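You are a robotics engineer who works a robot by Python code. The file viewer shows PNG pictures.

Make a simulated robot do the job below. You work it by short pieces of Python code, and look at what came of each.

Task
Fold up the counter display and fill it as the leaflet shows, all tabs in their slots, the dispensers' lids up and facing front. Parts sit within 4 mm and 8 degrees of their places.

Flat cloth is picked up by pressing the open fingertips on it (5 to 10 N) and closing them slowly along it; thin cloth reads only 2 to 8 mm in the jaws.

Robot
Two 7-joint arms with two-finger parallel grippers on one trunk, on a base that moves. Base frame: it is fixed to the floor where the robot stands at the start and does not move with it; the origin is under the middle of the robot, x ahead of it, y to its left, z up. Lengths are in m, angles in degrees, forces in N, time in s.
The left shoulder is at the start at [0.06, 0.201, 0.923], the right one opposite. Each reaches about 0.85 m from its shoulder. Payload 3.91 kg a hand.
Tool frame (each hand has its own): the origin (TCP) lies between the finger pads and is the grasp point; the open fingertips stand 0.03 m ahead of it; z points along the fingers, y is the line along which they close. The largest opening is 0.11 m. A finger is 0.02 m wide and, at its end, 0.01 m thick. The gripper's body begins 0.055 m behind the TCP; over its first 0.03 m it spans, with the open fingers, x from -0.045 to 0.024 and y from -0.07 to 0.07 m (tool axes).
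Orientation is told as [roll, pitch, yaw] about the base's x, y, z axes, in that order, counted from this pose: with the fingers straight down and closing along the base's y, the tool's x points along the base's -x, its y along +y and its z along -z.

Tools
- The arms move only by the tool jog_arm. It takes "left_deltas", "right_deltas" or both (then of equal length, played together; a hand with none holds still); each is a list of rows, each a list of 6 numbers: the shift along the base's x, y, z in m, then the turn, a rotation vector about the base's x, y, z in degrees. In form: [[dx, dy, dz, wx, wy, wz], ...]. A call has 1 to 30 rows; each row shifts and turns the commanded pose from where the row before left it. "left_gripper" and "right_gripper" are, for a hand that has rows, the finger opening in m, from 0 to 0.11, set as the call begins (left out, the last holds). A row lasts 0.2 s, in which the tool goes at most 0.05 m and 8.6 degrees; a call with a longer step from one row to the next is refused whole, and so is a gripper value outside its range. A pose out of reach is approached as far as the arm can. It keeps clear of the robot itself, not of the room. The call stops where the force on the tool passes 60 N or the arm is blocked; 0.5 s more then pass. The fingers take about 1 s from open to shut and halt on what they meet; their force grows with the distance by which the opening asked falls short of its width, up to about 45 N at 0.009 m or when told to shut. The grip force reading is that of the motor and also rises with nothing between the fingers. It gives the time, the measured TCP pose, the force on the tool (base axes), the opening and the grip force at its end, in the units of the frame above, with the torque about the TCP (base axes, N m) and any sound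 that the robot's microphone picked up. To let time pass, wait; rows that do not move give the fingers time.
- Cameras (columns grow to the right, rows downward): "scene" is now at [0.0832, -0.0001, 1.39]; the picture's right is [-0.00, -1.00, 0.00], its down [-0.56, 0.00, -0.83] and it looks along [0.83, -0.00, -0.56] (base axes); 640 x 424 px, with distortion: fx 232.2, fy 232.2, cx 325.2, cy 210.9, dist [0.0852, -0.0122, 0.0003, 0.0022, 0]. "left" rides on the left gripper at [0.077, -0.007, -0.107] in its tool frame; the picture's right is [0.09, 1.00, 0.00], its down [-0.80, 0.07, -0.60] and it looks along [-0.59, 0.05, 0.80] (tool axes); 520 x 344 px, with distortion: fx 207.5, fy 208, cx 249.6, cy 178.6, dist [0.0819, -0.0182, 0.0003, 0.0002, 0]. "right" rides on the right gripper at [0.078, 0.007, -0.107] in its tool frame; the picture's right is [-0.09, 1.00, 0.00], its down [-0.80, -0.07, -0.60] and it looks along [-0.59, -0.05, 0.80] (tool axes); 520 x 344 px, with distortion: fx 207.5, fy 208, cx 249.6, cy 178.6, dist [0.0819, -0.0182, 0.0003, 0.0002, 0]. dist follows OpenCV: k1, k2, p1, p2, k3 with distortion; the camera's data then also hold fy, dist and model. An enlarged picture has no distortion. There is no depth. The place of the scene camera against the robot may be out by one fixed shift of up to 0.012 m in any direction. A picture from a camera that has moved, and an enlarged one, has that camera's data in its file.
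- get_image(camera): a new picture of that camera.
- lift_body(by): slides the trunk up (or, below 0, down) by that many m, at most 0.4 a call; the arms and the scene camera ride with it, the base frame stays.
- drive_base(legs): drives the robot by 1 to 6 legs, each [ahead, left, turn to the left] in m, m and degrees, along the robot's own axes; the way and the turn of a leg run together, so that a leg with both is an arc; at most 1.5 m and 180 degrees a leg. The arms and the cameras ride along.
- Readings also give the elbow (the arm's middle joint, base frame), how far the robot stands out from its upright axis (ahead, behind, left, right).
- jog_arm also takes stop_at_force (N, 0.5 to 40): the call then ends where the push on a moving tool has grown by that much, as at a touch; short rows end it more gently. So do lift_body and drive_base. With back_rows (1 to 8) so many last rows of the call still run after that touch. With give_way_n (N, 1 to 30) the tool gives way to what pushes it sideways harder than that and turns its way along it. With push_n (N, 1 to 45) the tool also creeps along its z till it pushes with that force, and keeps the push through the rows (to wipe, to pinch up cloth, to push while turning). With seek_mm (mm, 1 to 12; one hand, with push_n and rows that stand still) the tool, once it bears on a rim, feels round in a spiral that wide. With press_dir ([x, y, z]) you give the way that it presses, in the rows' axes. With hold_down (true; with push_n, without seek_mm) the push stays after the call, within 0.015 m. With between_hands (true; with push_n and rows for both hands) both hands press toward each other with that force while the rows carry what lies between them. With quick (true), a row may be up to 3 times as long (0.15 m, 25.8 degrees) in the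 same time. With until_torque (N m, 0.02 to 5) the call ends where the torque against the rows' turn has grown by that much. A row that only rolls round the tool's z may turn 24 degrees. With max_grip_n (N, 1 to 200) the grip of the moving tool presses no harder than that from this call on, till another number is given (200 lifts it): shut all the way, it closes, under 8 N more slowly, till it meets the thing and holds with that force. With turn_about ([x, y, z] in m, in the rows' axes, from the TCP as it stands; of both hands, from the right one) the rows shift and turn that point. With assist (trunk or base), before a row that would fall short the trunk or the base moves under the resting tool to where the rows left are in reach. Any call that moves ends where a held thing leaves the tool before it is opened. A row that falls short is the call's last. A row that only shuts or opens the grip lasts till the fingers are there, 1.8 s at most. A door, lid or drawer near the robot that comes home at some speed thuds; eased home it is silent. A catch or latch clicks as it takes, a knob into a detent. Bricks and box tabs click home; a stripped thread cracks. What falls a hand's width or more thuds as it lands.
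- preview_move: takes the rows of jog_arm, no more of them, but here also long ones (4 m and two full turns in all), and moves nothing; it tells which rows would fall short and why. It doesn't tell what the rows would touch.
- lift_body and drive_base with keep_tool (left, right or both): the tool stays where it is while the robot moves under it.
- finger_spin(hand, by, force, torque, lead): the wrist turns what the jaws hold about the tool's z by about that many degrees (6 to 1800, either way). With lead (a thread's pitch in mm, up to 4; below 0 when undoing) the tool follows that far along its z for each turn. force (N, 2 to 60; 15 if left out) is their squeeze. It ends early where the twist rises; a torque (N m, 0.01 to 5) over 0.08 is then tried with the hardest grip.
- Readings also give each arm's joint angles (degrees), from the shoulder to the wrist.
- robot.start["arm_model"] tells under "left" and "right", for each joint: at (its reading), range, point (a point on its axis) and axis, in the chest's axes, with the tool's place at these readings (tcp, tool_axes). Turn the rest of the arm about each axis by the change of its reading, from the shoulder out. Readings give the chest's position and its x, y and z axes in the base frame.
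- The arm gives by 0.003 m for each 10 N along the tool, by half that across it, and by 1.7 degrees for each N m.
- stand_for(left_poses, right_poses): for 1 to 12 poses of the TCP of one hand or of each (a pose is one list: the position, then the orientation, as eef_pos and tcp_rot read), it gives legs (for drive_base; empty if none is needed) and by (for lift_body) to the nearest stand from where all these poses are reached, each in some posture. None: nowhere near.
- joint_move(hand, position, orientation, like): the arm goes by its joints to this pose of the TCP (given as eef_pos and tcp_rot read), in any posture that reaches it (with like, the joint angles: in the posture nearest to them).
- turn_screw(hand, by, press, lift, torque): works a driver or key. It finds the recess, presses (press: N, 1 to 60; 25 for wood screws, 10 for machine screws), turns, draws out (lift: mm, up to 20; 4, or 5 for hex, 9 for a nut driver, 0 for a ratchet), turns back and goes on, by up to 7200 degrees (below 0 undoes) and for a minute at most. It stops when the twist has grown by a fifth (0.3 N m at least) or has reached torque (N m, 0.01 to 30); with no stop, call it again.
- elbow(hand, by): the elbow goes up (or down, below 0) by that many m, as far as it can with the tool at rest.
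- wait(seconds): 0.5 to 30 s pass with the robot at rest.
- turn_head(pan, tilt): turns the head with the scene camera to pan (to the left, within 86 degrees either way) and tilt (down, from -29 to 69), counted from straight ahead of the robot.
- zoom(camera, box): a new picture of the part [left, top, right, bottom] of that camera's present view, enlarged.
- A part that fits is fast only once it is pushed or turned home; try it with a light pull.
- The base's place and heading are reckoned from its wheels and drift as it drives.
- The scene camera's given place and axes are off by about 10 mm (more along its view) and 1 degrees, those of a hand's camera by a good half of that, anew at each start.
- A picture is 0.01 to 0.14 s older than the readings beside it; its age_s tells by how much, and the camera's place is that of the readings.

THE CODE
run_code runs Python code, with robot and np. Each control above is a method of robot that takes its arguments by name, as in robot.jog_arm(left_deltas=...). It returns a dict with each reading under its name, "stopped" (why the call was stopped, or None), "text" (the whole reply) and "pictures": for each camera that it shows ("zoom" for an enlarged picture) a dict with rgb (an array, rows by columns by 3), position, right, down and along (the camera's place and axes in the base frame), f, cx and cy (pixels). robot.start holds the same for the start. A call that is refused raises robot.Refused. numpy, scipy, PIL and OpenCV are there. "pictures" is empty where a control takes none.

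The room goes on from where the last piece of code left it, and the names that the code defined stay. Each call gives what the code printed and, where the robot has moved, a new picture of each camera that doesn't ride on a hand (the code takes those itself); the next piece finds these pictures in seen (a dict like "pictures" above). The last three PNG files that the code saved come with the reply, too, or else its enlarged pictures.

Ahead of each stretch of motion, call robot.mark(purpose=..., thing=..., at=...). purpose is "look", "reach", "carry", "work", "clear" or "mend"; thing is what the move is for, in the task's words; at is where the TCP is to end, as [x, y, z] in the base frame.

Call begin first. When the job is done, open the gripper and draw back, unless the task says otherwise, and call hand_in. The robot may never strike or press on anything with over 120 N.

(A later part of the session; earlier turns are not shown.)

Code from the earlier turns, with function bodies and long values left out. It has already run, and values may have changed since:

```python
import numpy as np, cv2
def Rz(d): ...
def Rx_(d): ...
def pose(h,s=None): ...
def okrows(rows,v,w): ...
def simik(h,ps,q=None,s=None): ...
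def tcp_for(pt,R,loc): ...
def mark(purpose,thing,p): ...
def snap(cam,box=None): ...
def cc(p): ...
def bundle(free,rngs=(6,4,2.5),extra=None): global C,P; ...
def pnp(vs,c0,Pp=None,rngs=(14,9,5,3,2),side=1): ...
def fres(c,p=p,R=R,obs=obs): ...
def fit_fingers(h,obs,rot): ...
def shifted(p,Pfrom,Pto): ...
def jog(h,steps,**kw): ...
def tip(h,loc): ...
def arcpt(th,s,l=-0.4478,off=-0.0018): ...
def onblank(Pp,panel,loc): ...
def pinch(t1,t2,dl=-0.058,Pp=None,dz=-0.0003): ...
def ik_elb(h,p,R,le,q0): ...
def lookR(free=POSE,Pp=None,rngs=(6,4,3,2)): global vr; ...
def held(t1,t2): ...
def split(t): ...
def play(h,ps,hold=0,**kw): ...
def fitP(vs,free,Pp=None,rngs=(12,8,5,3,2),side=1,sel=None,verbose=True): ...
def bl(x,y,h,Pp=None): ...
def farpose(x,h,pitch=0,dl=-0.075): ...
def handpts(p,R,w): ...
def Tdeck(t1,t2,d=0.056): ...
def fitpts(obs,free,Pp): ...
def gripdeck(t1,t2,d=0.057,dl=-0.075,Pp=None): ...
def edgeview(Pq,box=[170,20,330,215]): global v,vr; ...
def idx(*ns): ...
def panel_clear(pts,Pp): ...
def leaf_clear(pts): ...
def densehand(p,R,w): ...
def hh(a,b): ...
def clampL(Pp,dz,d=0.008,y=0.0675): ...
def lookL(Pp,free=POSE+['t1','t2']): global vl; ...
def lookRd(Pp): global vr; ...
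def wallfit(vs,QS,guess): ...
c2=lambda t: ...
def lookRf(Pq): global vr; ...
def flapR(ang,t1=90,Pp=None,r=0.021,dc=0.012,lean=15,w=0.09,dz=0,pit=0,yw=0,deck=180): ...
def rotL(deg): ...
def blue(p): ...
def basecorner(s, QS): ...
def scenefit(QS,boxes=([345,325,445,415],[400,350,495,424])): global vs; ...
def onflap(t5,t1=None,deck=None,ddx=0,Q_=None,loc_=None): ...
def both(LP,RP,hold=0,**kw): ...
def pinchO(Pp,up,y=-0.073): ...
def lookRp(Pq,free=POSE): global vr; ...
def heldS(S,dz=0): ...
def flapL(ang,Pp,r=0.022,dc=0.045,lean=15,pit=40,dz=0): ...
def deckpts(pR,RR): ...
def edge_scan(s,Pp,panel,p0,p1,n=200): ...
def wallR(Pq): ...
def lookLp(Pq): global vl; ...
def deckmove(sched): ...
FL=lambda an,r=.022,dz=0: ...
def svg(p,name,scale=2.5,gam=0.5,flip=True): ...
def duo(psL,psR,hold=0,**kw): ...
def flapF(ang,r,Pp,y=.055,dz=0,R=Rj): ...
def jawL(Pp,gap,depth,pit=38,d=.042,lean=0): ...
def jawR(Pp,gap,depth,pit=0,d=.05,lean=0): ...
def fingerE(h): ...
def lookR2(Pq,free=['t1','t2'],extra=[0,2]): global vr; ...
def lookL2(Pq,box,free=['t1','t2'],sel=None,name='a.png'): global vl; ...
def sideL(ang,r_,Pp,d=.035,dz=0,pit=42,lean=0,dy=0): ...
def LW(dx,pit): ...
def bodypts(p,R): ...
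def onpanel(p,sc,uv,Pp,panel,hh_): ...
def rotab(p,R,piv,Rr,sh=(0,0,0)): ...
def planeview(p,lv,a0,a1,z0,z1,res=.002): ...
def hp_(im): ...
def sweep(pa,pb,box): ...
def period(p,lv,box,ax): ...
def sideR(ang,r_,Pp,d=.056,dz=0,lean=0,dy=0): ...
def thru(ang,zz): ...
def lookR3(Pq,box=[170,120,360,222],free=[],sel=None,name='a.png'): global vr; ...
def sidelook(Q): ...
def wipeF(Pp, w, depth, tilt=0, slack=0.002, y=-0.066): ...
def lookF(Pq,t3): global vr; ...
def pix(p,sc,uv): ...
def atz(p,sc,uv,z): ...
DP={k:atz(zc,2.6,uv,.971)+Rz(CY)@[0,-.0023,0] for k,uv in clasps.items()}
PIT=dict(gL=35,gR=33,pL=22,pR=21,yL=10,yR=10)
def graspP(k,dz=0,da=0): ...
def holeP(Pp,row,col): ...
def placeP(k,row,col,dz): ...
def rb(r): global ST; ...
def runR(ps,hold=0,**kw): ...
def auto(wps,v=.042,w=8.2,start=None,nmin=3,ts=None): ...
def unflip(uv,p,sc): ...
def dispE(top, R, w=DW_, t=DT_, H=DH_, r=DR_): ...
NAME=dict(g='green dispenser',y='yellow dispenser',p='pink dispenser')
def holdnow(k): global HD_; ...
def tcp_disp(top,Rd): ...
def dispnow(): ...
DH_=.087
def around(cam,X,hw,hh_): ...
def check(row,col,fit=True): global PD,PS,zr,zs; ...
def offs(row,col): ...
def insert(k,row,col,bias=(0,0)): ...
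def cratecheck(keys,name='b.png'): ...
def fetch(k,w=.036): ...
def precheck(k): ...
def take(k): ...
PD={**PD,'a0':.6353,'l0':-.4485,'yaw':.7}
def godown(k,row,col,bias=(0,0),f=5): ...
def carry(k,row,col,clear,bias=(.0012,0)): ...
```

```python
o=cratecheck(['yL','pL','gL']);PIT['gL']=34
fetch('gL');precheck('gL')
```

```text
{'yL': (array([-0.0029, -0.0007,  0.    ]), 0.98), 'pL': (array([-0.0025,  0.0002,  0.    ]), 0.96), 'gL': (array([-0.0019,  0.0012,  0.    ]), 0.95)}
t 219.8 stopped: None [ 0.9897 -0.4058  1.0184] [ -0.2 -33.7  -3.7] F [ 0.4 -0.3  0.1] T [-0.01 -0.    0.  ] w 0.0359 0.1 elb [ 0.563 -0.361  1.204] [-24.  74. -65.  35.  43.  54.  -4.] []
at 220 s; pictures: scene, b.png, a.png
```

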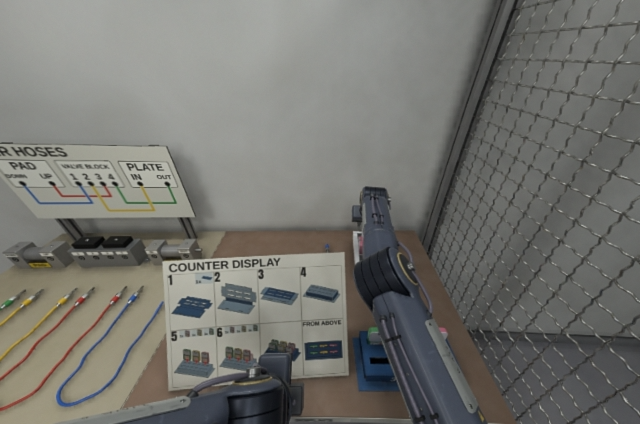

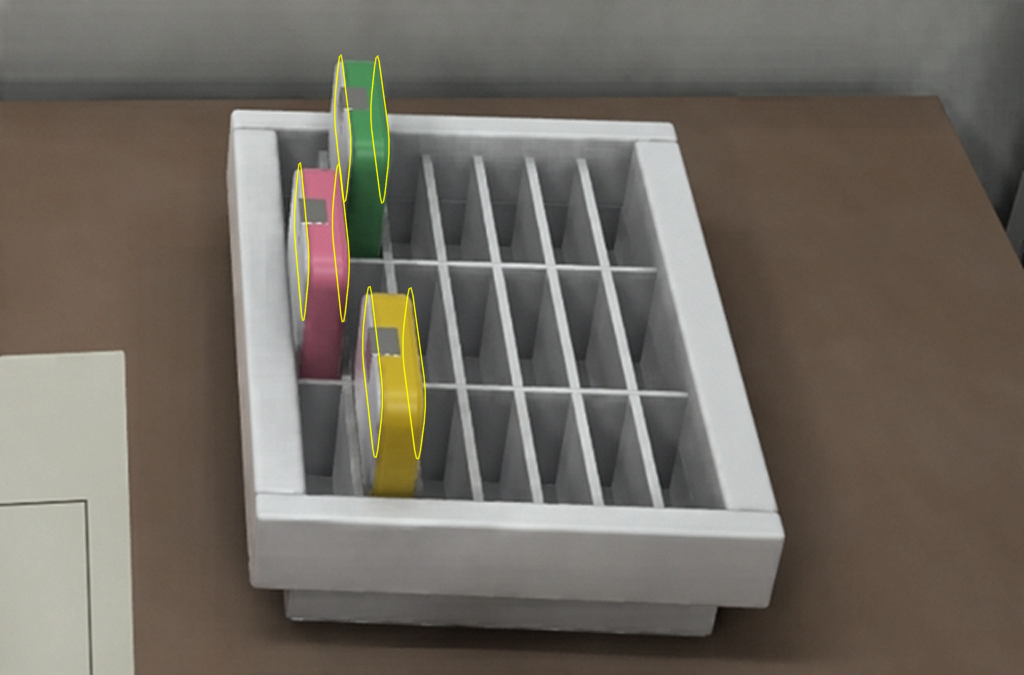

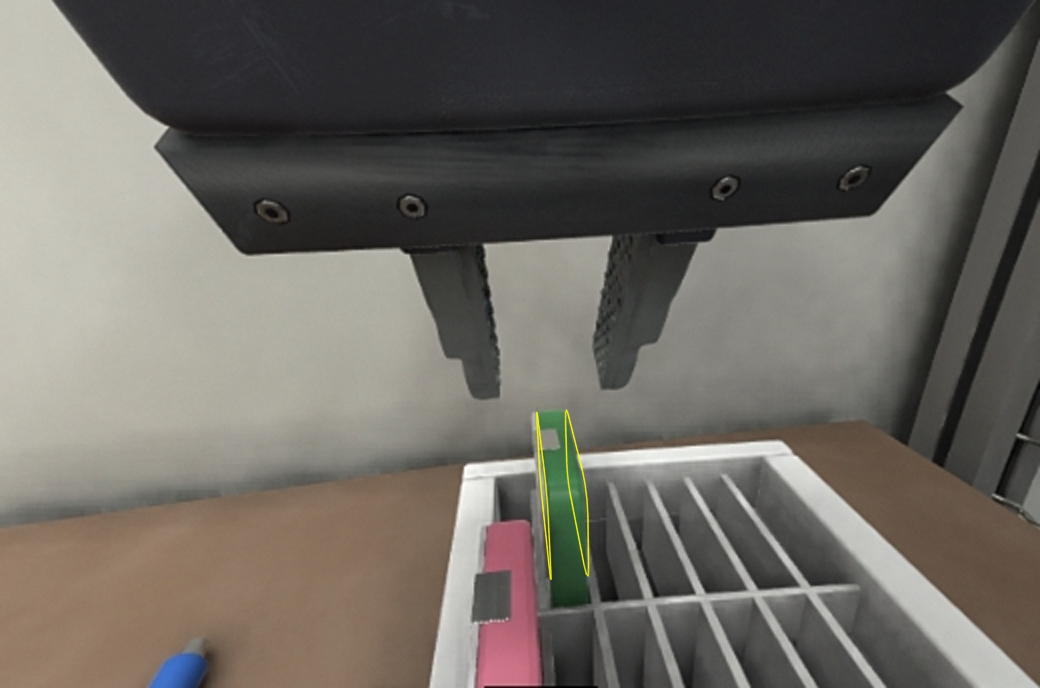

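```python
CY=-4.3
for k,d in dict(yL=(-.0015,.0008),pL=(-.0013,.0005),gL=(-.001,0)).items(): DP[k]=DP[k]+[*d,0]
PD={**PD,'yaw':.3}
take('gL');carry('gL',1,1,.009,(.0012,.0005));check(1,1)
```

```text
t 221.1 stopped: None [ 0.9857 -0.4043  0.9673] [ -0.2 -34.2  -4.3] F [-0.1 -1.   0.3] T [-0.01 -0.03  0.  ] w 0.0359 0.2 elb [ 0.567 -0.346  1.192] [-25.  77. -65.  41.  46.  46.  -7.] []
t 222.4 stopped: None [ 0.9868 -0.403   0.9678] [ -0.3 -34.1  -4.2] F [-0.4 -0.2 -0.3] T [ 0.   -0.01  0.03] w 0.0136 22.2 elb [ 0.565 -0.349  1.189] [-25.  77. -65.  41.  46.  46.  -6.] []
Traceback (most recent call last):
  File "code142", line 4, in <module>
    take('gL');carry('gL',1,1,.009,(.0012,.0005));check(1,1)
               ~~~~~^^^^^^^^^^^^^^^^^^^^^^^^^^^^^
  File "code139", line 7, in carry
    ps=auto([(p+[0,0,.045],R),(p+[-.002,0,.102],R),(hi+[.002,0,0],e[1]),e],ts=[0,.13,.22,.86,1])
  File "code127", line 11, in auto
    raise ValueError('too long')
ValueError: too long
at 222 s; pictures: scene
```

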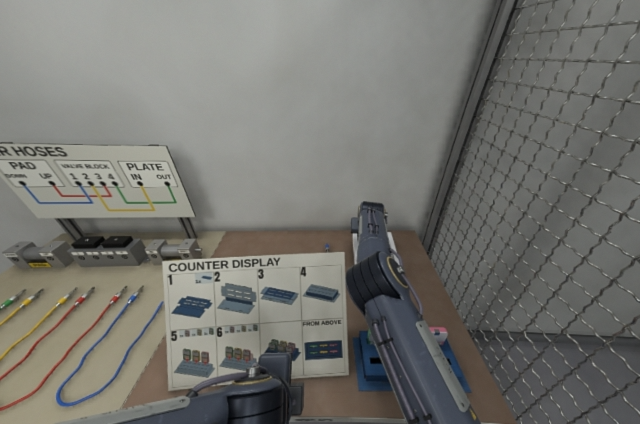

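```python
def carry(k,row,col,clear,bias=(.0012,0)):
    holdnow(k);p,R=pose('right');Rd=Rz(PD['yaw']+90)
    e=tcp_disp(holeP(PD,row,col)+[*bias,clear+DH_],Rd)
    hi=np.r_[e[0][:2],p[2]+.108]
    ps=auto([(p+[0,0,.045],R),(p+[-.001,0,.104],R),(hi+[.002,0,0],e[1]),e],v=.047,ts=[0,.13,.22,.86,1])
    mark('carry',NAME[k[0]],e[0]-[0,0,clear+.0318]);return runR(ps)
carry('gL',1,1,.009,(.0012,.0015));check(1,1)
```

```text
t 228.9 stopped: None [ 0.5662 -0.3918  1.0072] [  0.6 -34.1  90. ] F [-0.1 -0.4 -0.1] T [ 0.02 -0.    0.  ] w 0.0136 22.5 elb [ 0.346 -0.499  1.4  ] [ -40.   18.  -50.  121.   34.   56. -121.] []
{'a0': 0.6356, 'l0': -0.4518, 'yaw': 0.4479} 0.21 105
{'a0': 0.6342, 'l0': -0.4509, 'yaw': 0.2707} 0.12 179
bottom-hole [0.0019 0.0019 0.009 ] tilt [ 0.1  0.5 -0.1]
at 229 s; pictures: scene, a.png, c.png
```

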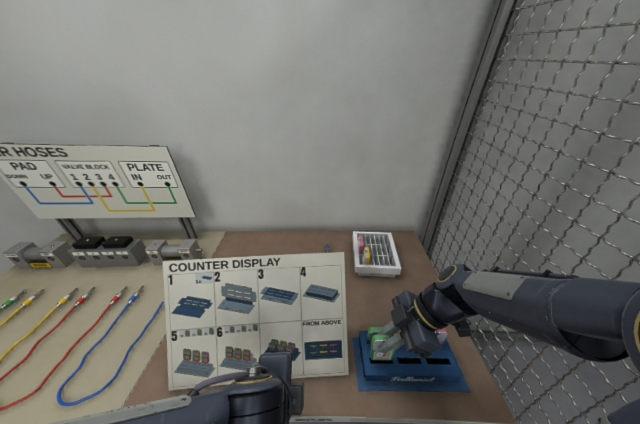

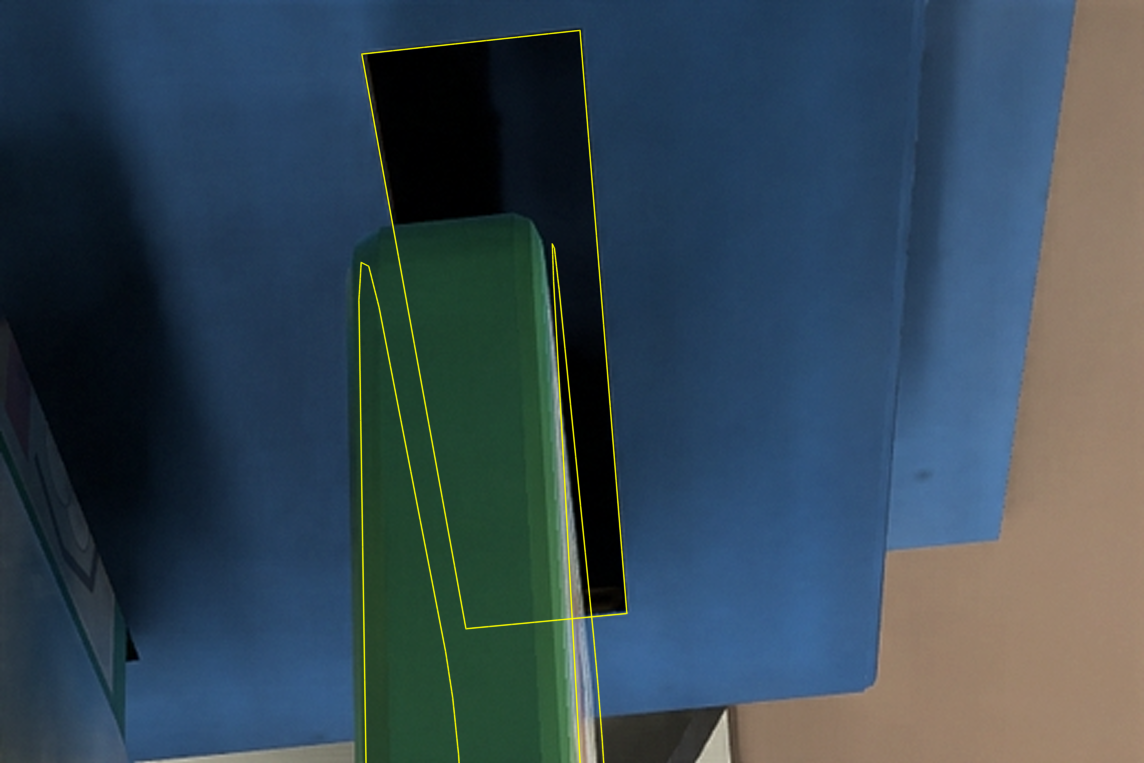

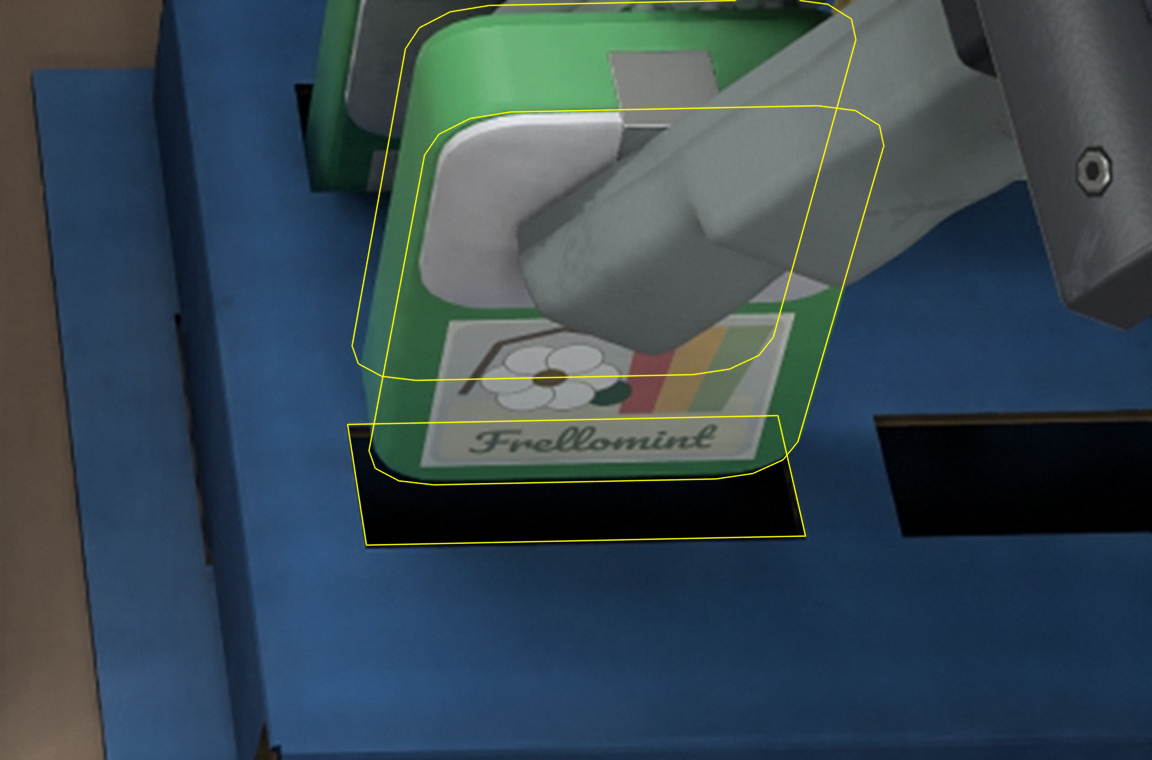

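```python
insert('gL',1,1,(.0008,-.0015));check(1,1)
```

```text
t 229.8 stopped: None [ 0.5627 -0.3908  1.0008] [  0.5 -34.2  90. ] F [ 0.2 -0.6  0.1] T [ 0.02  0.01 -0.01] w 0.0136 21.5 elb [ 0.35  -0.497  1.398] [ -39.   18.  -50.  122.   34.   55. -122.] []
off [-0.0007  0.0015  0.0026]
t 232.3 stopped: stopped in row 9 (right hand): the force on the tool changed by as much as was asked; the commanded pose now lies on the row's line, as far along as the tool got [ 0.5625 -0.394   0.9675] [  0.6 -34.   90. ] F [-0.3  0.1 -0.1] T [-0.01 -0.   -0.04] w 0.0136 22.6 elb [ 0.378 -0.49   1.39 ] [ -32.   23.  -46.  124.   40.   51. -130.] []
off [-0.0017 -0.0005 -0.0307]
{'a0': 0.6363, 'l0': -0.4498, 'yaw': 0.8014} 0.34 128
{'a0': 0.634, 'l0': -0.4513, 'yaw': 0.3955} 0.21 143
bottom-hole [-0.0021 -0.002  -0.0307] tilt [-0.   0.5 -0.5]
at 232 s; pictures: scene, a.png, c.png
```

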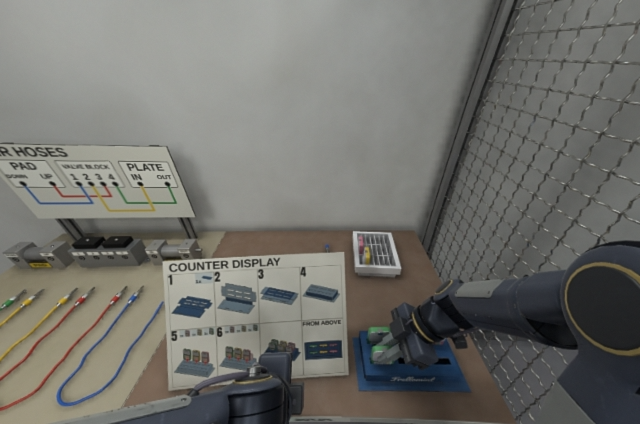

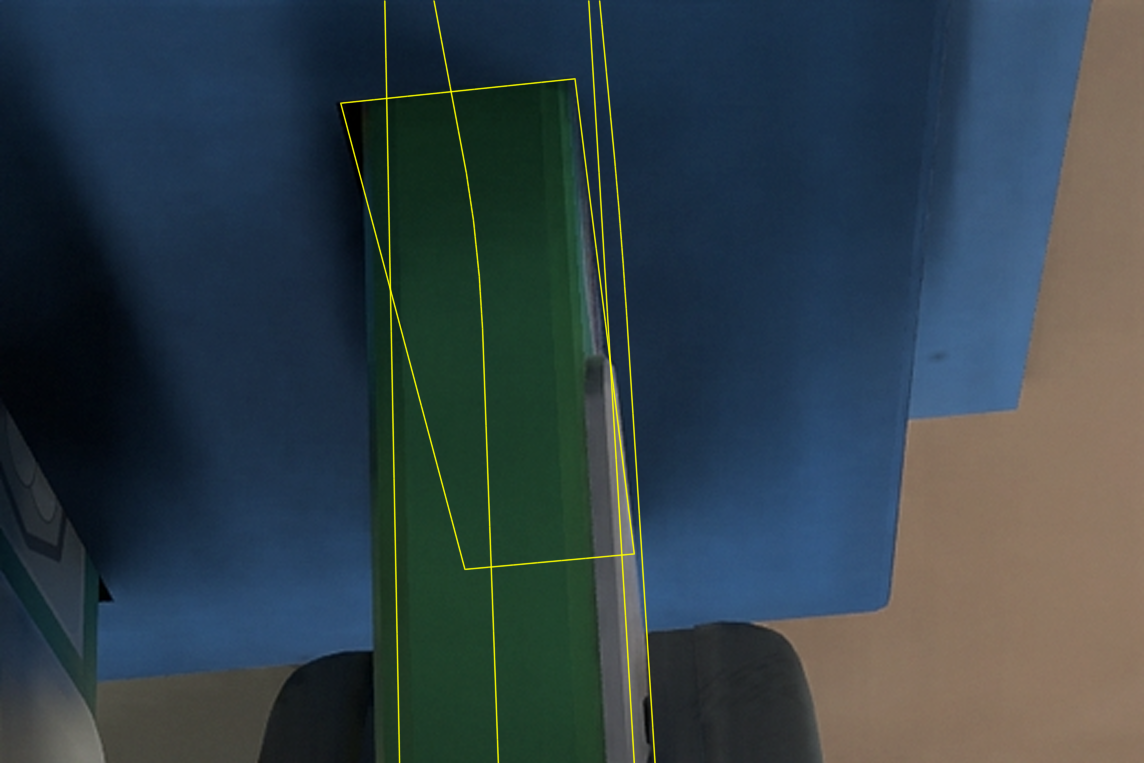

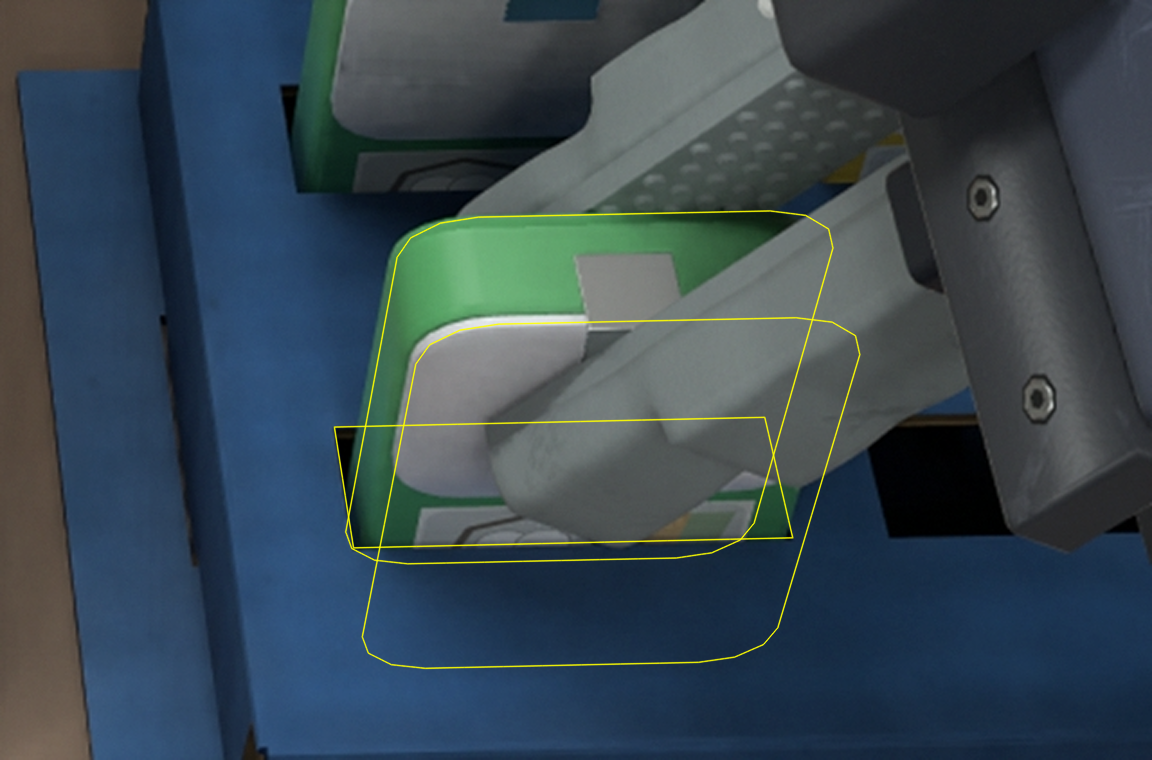

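```python
o=cratecheck(['yL','pL'])
for k in o: DP[k]=DP[k]+o[k][0]+[.0007,-.0005,0]*np.array(1)
def fetch(k,w=.030):
    p,R=pose('right');g=graspP(k);g1=graspP(k,.047)
    ps=auto([(p+[0,0,.035],R),(p+[.001,0,.062],R),(g1[0]+[-.012,0,.012],g1[1]),g1],v=.046,ts=[0,.09,.17,.93,1])
    mark('reach',NAME[k[0]],g[0]);r=runR([ps[0]]*2+ps,right_gripper=w)
fetch('yL');precheck('yL')
```

```text
{'yL': (array([-0.0029, -0.0004,  0.    ]), 0.98), 'pL': (array([-0.0024,  0.0004,  0.    ]), 0.94)}
t 237.6 stopped: None [ 0.8758 -0.399   1.0179] [ -0.4 -10.   -4.3] F [-0.1 -0.5  0.2] T [-0.01 -0.01 -0.01] w 0.0297 0.0 elb [ 0.534 -0.338  1.25 ] [-32.  68. -66.  48.  39.  74.  -6.] []
at 238 s; pictures: scene, b.png, a.png
```

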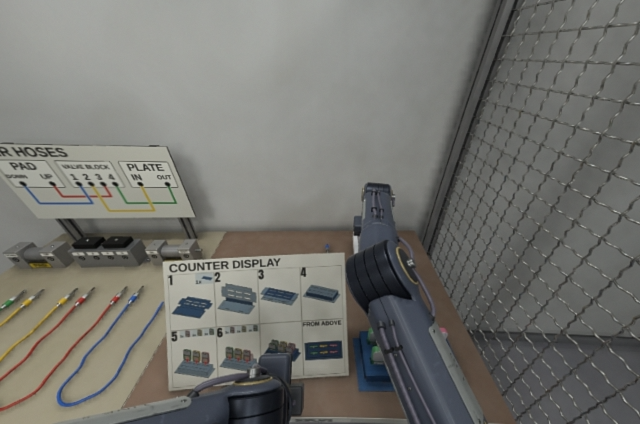

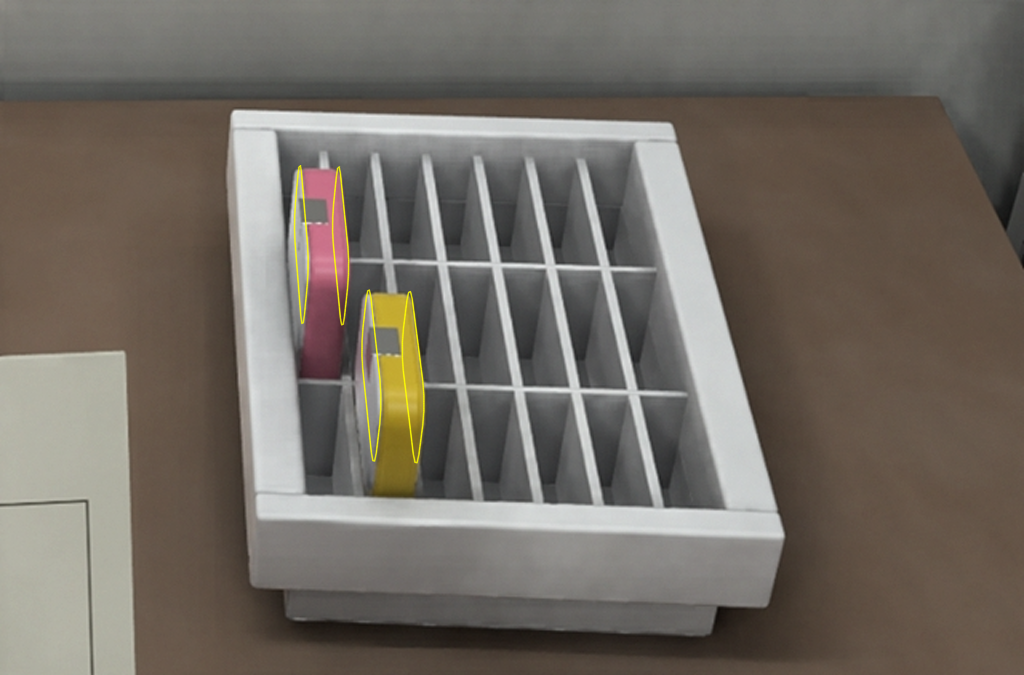

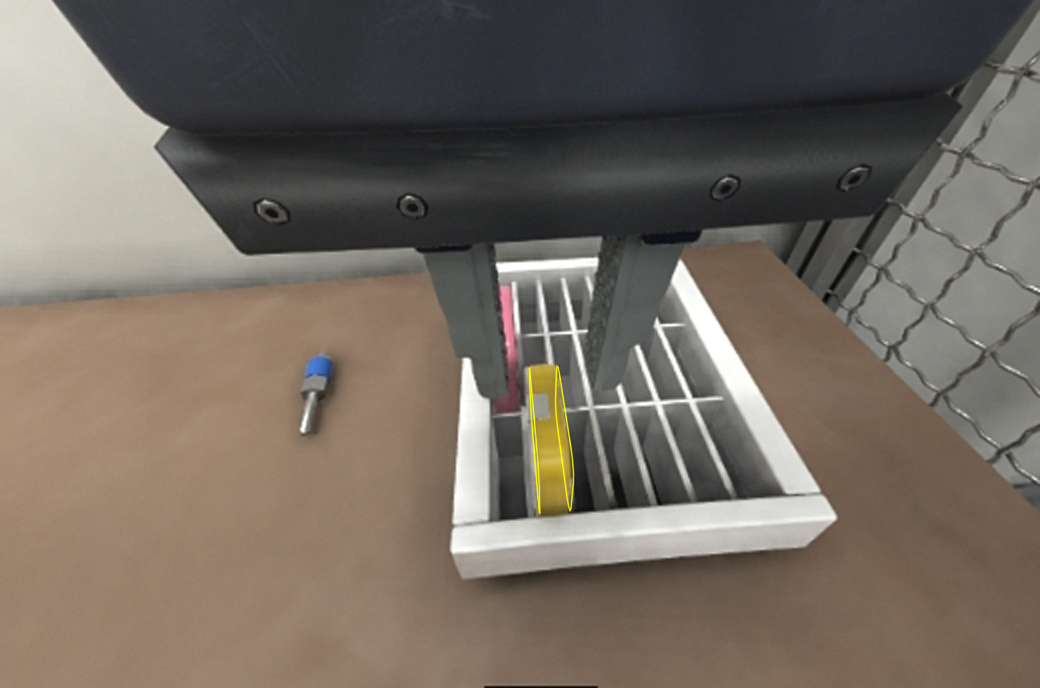

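```python
import inspect
print(PD); print(DP); print(pose('right'))
precheck('yL')
```

```text
{'a0': 0.6363187673545192, 'l0': -0.4498193562309301, 'z0': 0.8825, 'yaw': 0.8013832429230145, 'BD': np.float64(0.11809975601172114), 'BW': np.float64(0.25602911635342723), 'WH': np.float64(0.03176536683480137), 'DW': np.float64(0.21978259437157766), 'DD': np.float64(0.10017208255507652), 'FH': np.float64(0.030198759876992137), 'FW': np.float64(0.2160259197290008), 'SD': np.float64(0.09134624851279562), 'HWd': np.float64(0.05548972526363821), 'HD': np.float64(0.01434095088720891), 'h1': np.float64(0.027091323103012807), 'h2': np.float64(0.07106516429395594), 'hp': np.float64(0.06794505041808342), 'sf': np.float64(0.09966554740756566), 'sl': np.float64(0.054805301690196824), 'SL': np.float64(0.03163180497117204), 'SW': np.float64(0.004487124387286641), 'ss': np.float64(0.10942353774198349), 'sa': np.float64(0.05007325628430805), 't1': 89.6, 't2': 90.3, 't3': 91, 't4': 91, 't5': 91}
{'gL': array([ 0.9957, -0.4066,  0.971 ]), 'gR': array([ 0.9906, -0.4781,  0.971 ]), 'pL': array([ 0.9369, -0.3849,  0.971 ]), 'pR': array([ 0.9362, -0.4386,  0.971 ]), 'yL': array([ 0.877 , -0.3992,  0.971 ]), 'yR': array([ 0.8738, -0.4858,  0.971 ])}
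(array([ 0.8758, -0.399 ,  1.0179]), array([[-0.982 ,  0.0762,  0.1726],
       [ 0.0738,  0.9971, -0.02  ],
       [-0.1736, -0.0069, -0.9848]]))
at 238 s; pictures: a.png
```

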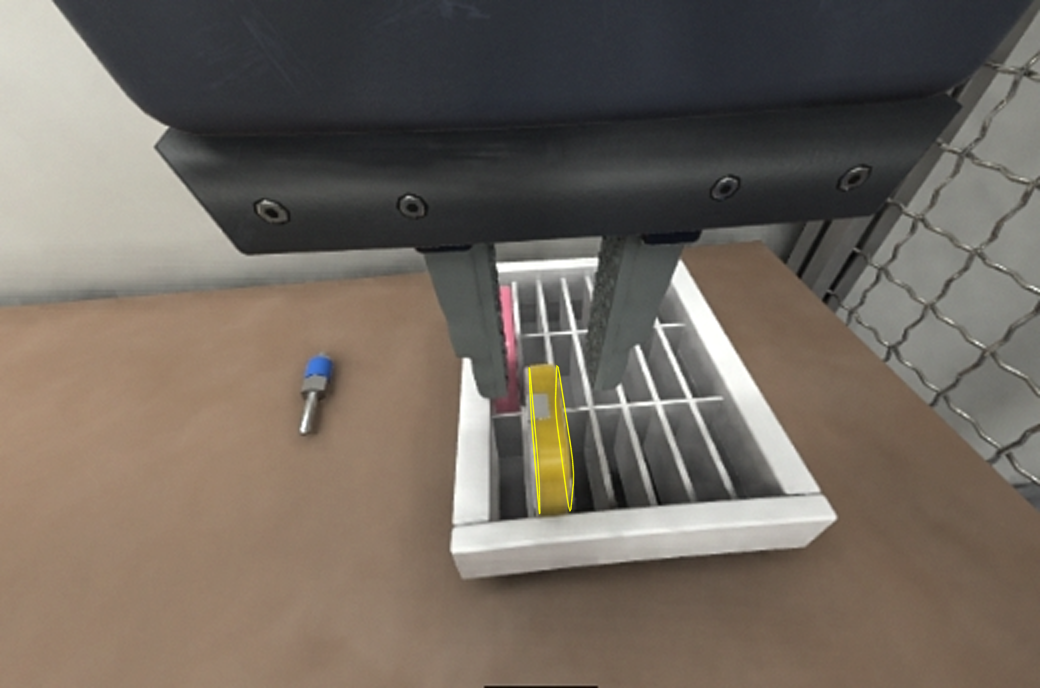

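```python
PD={**PD,'a0':.6356,'l0':-.4513,'yaw':.4}
take('yL'); carry('yL',1,0,.009,(0,0)); check(1,0)
print({k:round(float(PD[k]),4) for k in ['a0','l0','yaw']},{k:round(float(PS[k]),4) for k in ['a0','l0','yaw']})
```

```text
t 238.8 stopped: None [ 0.8743 -0.3982  0.968 ] [  0.1 -10.   -4.3] F [-0.1 -0.3 -0.4] T [ 0.01  0.01 -0.01] w 0.0297 0.0 elb [ 0.54  -0.335  1.239] [-31.  70. -63.  54.  40.  68.  -8.] []
t 240.2 stopped: None [ 0.8757 -0.3978  0.9673] [-0.  -9.9 -4.3] F [-0.1 -0.2 -0.2] T [-0.03  0.02  0.  ] w 0.0137 22.8 elb [ 0.541 -0.334  1.237] [-31.  70. -63.  53.  40.  68.  -8.] []
t 245.5 stopped: None [ 0.5607 -0.4541  1.0079] [  0.2 -10.4  90.3] F [ 0.   0.2 -0.5] T [-0.03 -0.02  0.02] w 0.0137 22.6 elb [ 0.317 -0.48   1.409] [ -59.   17.  -66.  120.    8.   53. -101.] []
{'a0': 0.6359, 'l0': -0.4516, 'yaw': 0.4084} 0.29 181
{'a0': 0.6341, 'l0': -0.4513, 'yaw': 0.3754} 0.15 173
bottom-hole [-0.004   0.      0.0102] tilt [ 0.4  0.2 -0.1]
{'a0': 0.6359, 'l0': -0.4516, 'yaw': 0.4084} {'a0': 0.6341, 'l0': -0.4513, 'yaw': 0.3754}
at 245 s; pictures: scene, a.png, c.png
```

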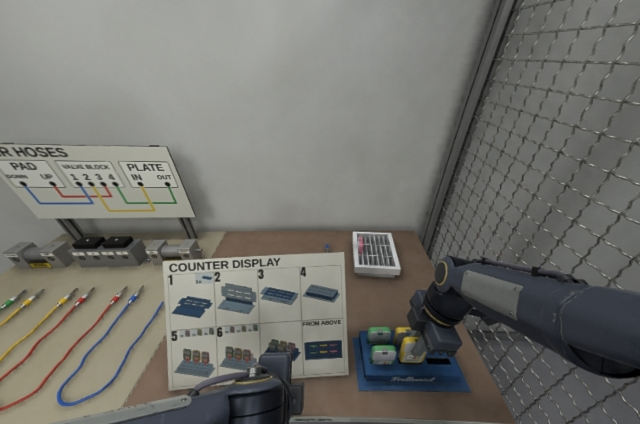

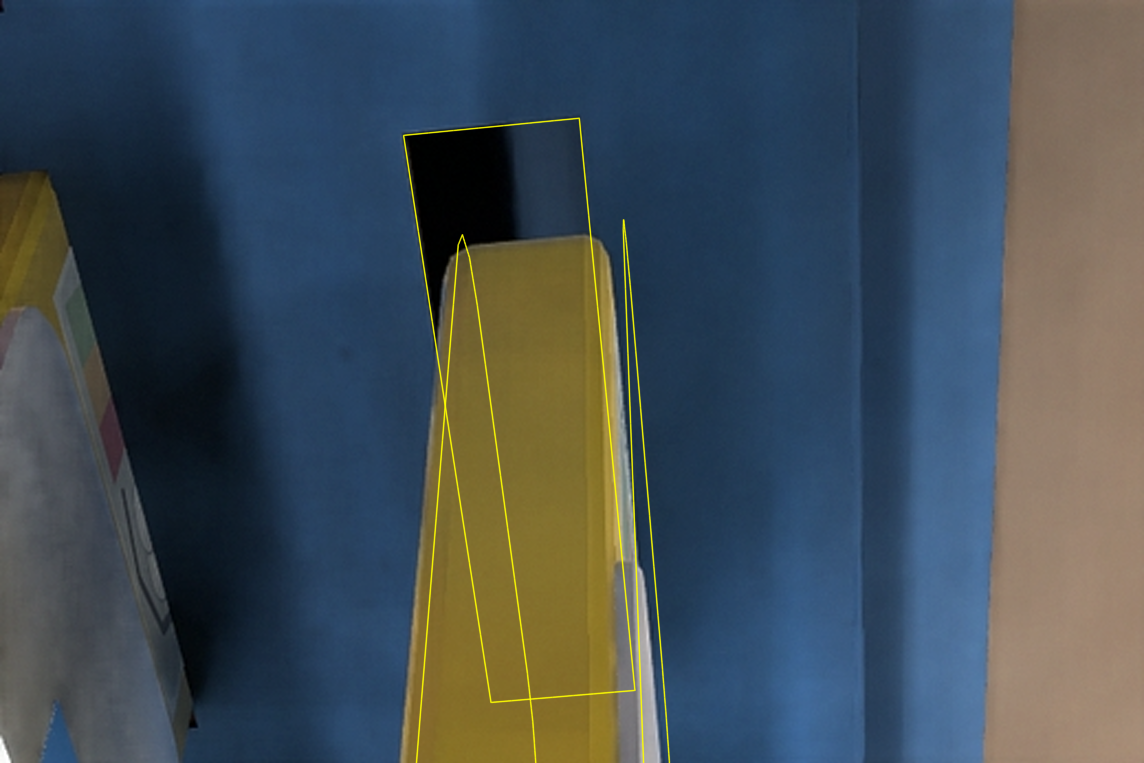

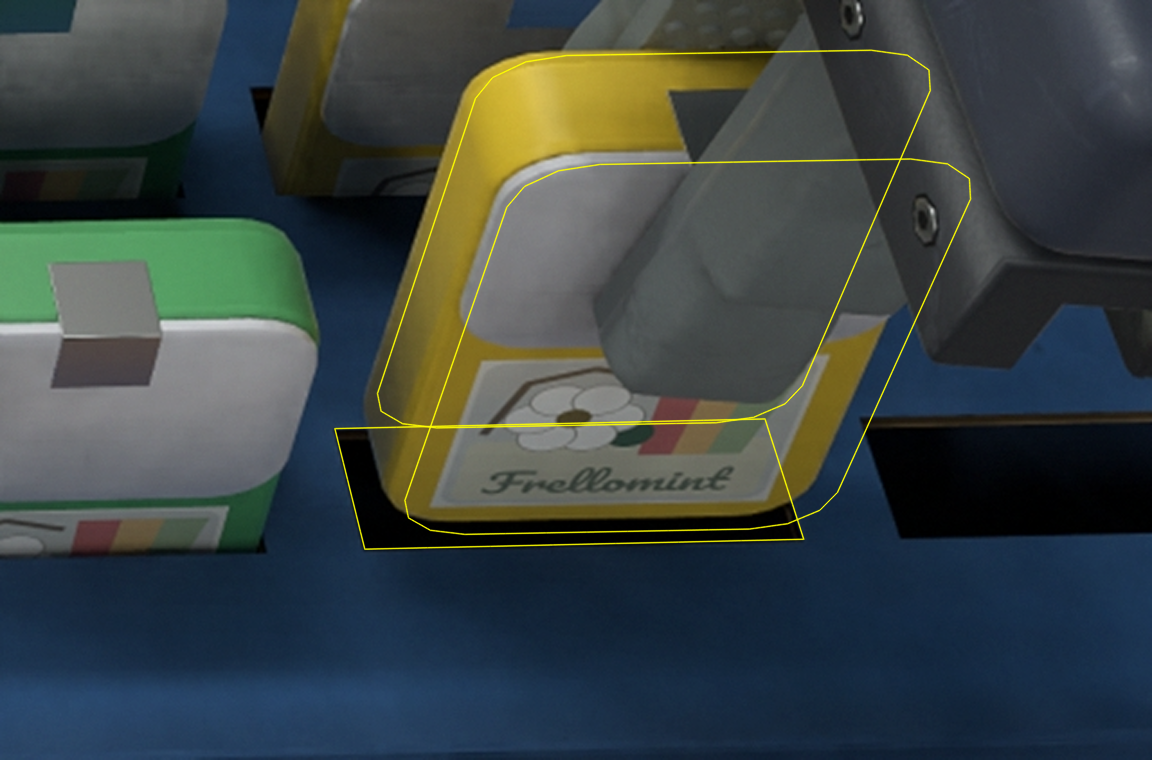

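```python
insert('yL',1,0,(.0008,.0012)); check(1,0,fit=False)
```

```text
t 246.1 stopped: None [ 0.565  -0.4547  1.0007] [  0.2 -10.4  90.3] F [-0.1  0.6  0.3] T [-0.06  0.    0.04] w 0.0137 21.9 elb [ 0.326 -0.478  1.405] [ -56.   19.  -65.  120.    9.   51. -103.] []
off [0.0011 0.0007 0.003 ]
t 248.7 stopped: stopped in row 9 (right hand): the force on the tool changed by as much as was asked; the commanded pose now lies on the row's line, as far along as the tool got [ 0.5634 -0.4554  0.9665] [  0.2 -10.4  90.3] F [-0.1 -0.6 -1. ] T [-0.02  0.03 -0.01] w 0.0137 22.4 elb [ 0.356 -0.461  1.399] [ -50.   24.  -60.  122.   15.   45. -110.] []
off [-0.0013 -0.0013 -0.0312]
bottom-hole [-0.0013 -0.0013 -0.0312] tilt [ 0.4  0.2 -0.1]
at 249 s; pictures: scene, a.png, c.png
```

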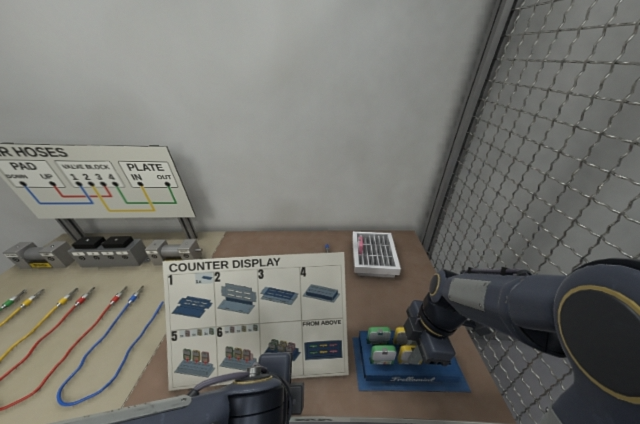

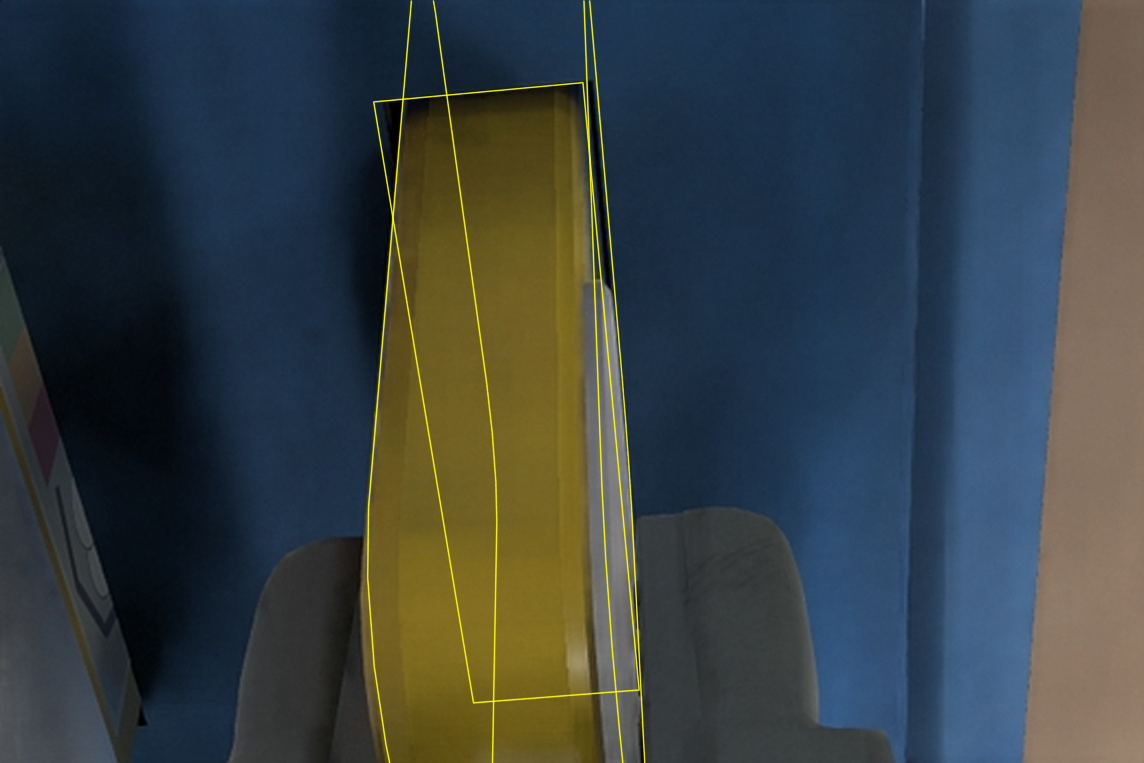

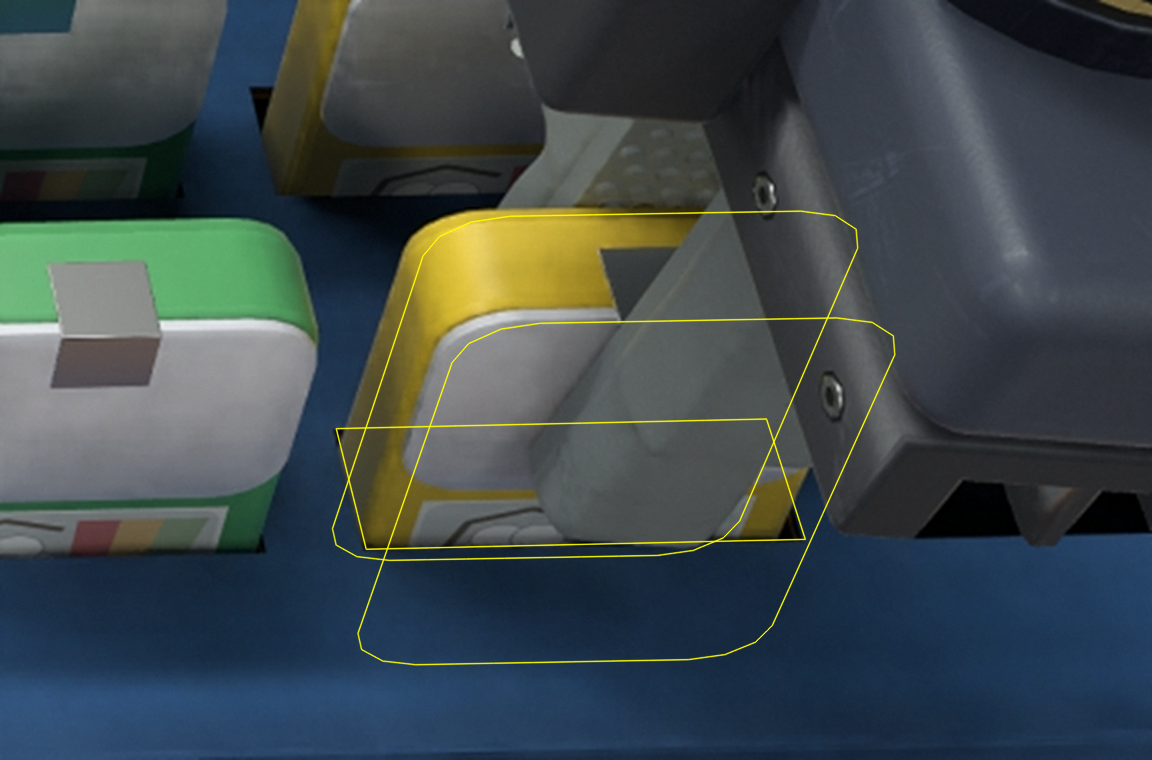

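```python
o=cratecheck(['pL']); fetch('pL'); precheck('pL')
```

```text
{'pL': (array([-0.0035,  0.0016,  0.    ]), 0.97)}
t 254.4 stopped: None [ 0.9327 -0.3853  1.0177] [ -0.2 -21.7  -3.8] F [0.1 0.5 0.4] T [-0.01 -0.01 -0.01] w 0.0295 0.0 elb [ 0.547 -0.341  1.226] [-30.  72. -68.  42.  43.  65.  -4.] []
at 254 s; pictures: scene, b.png, a.png
```

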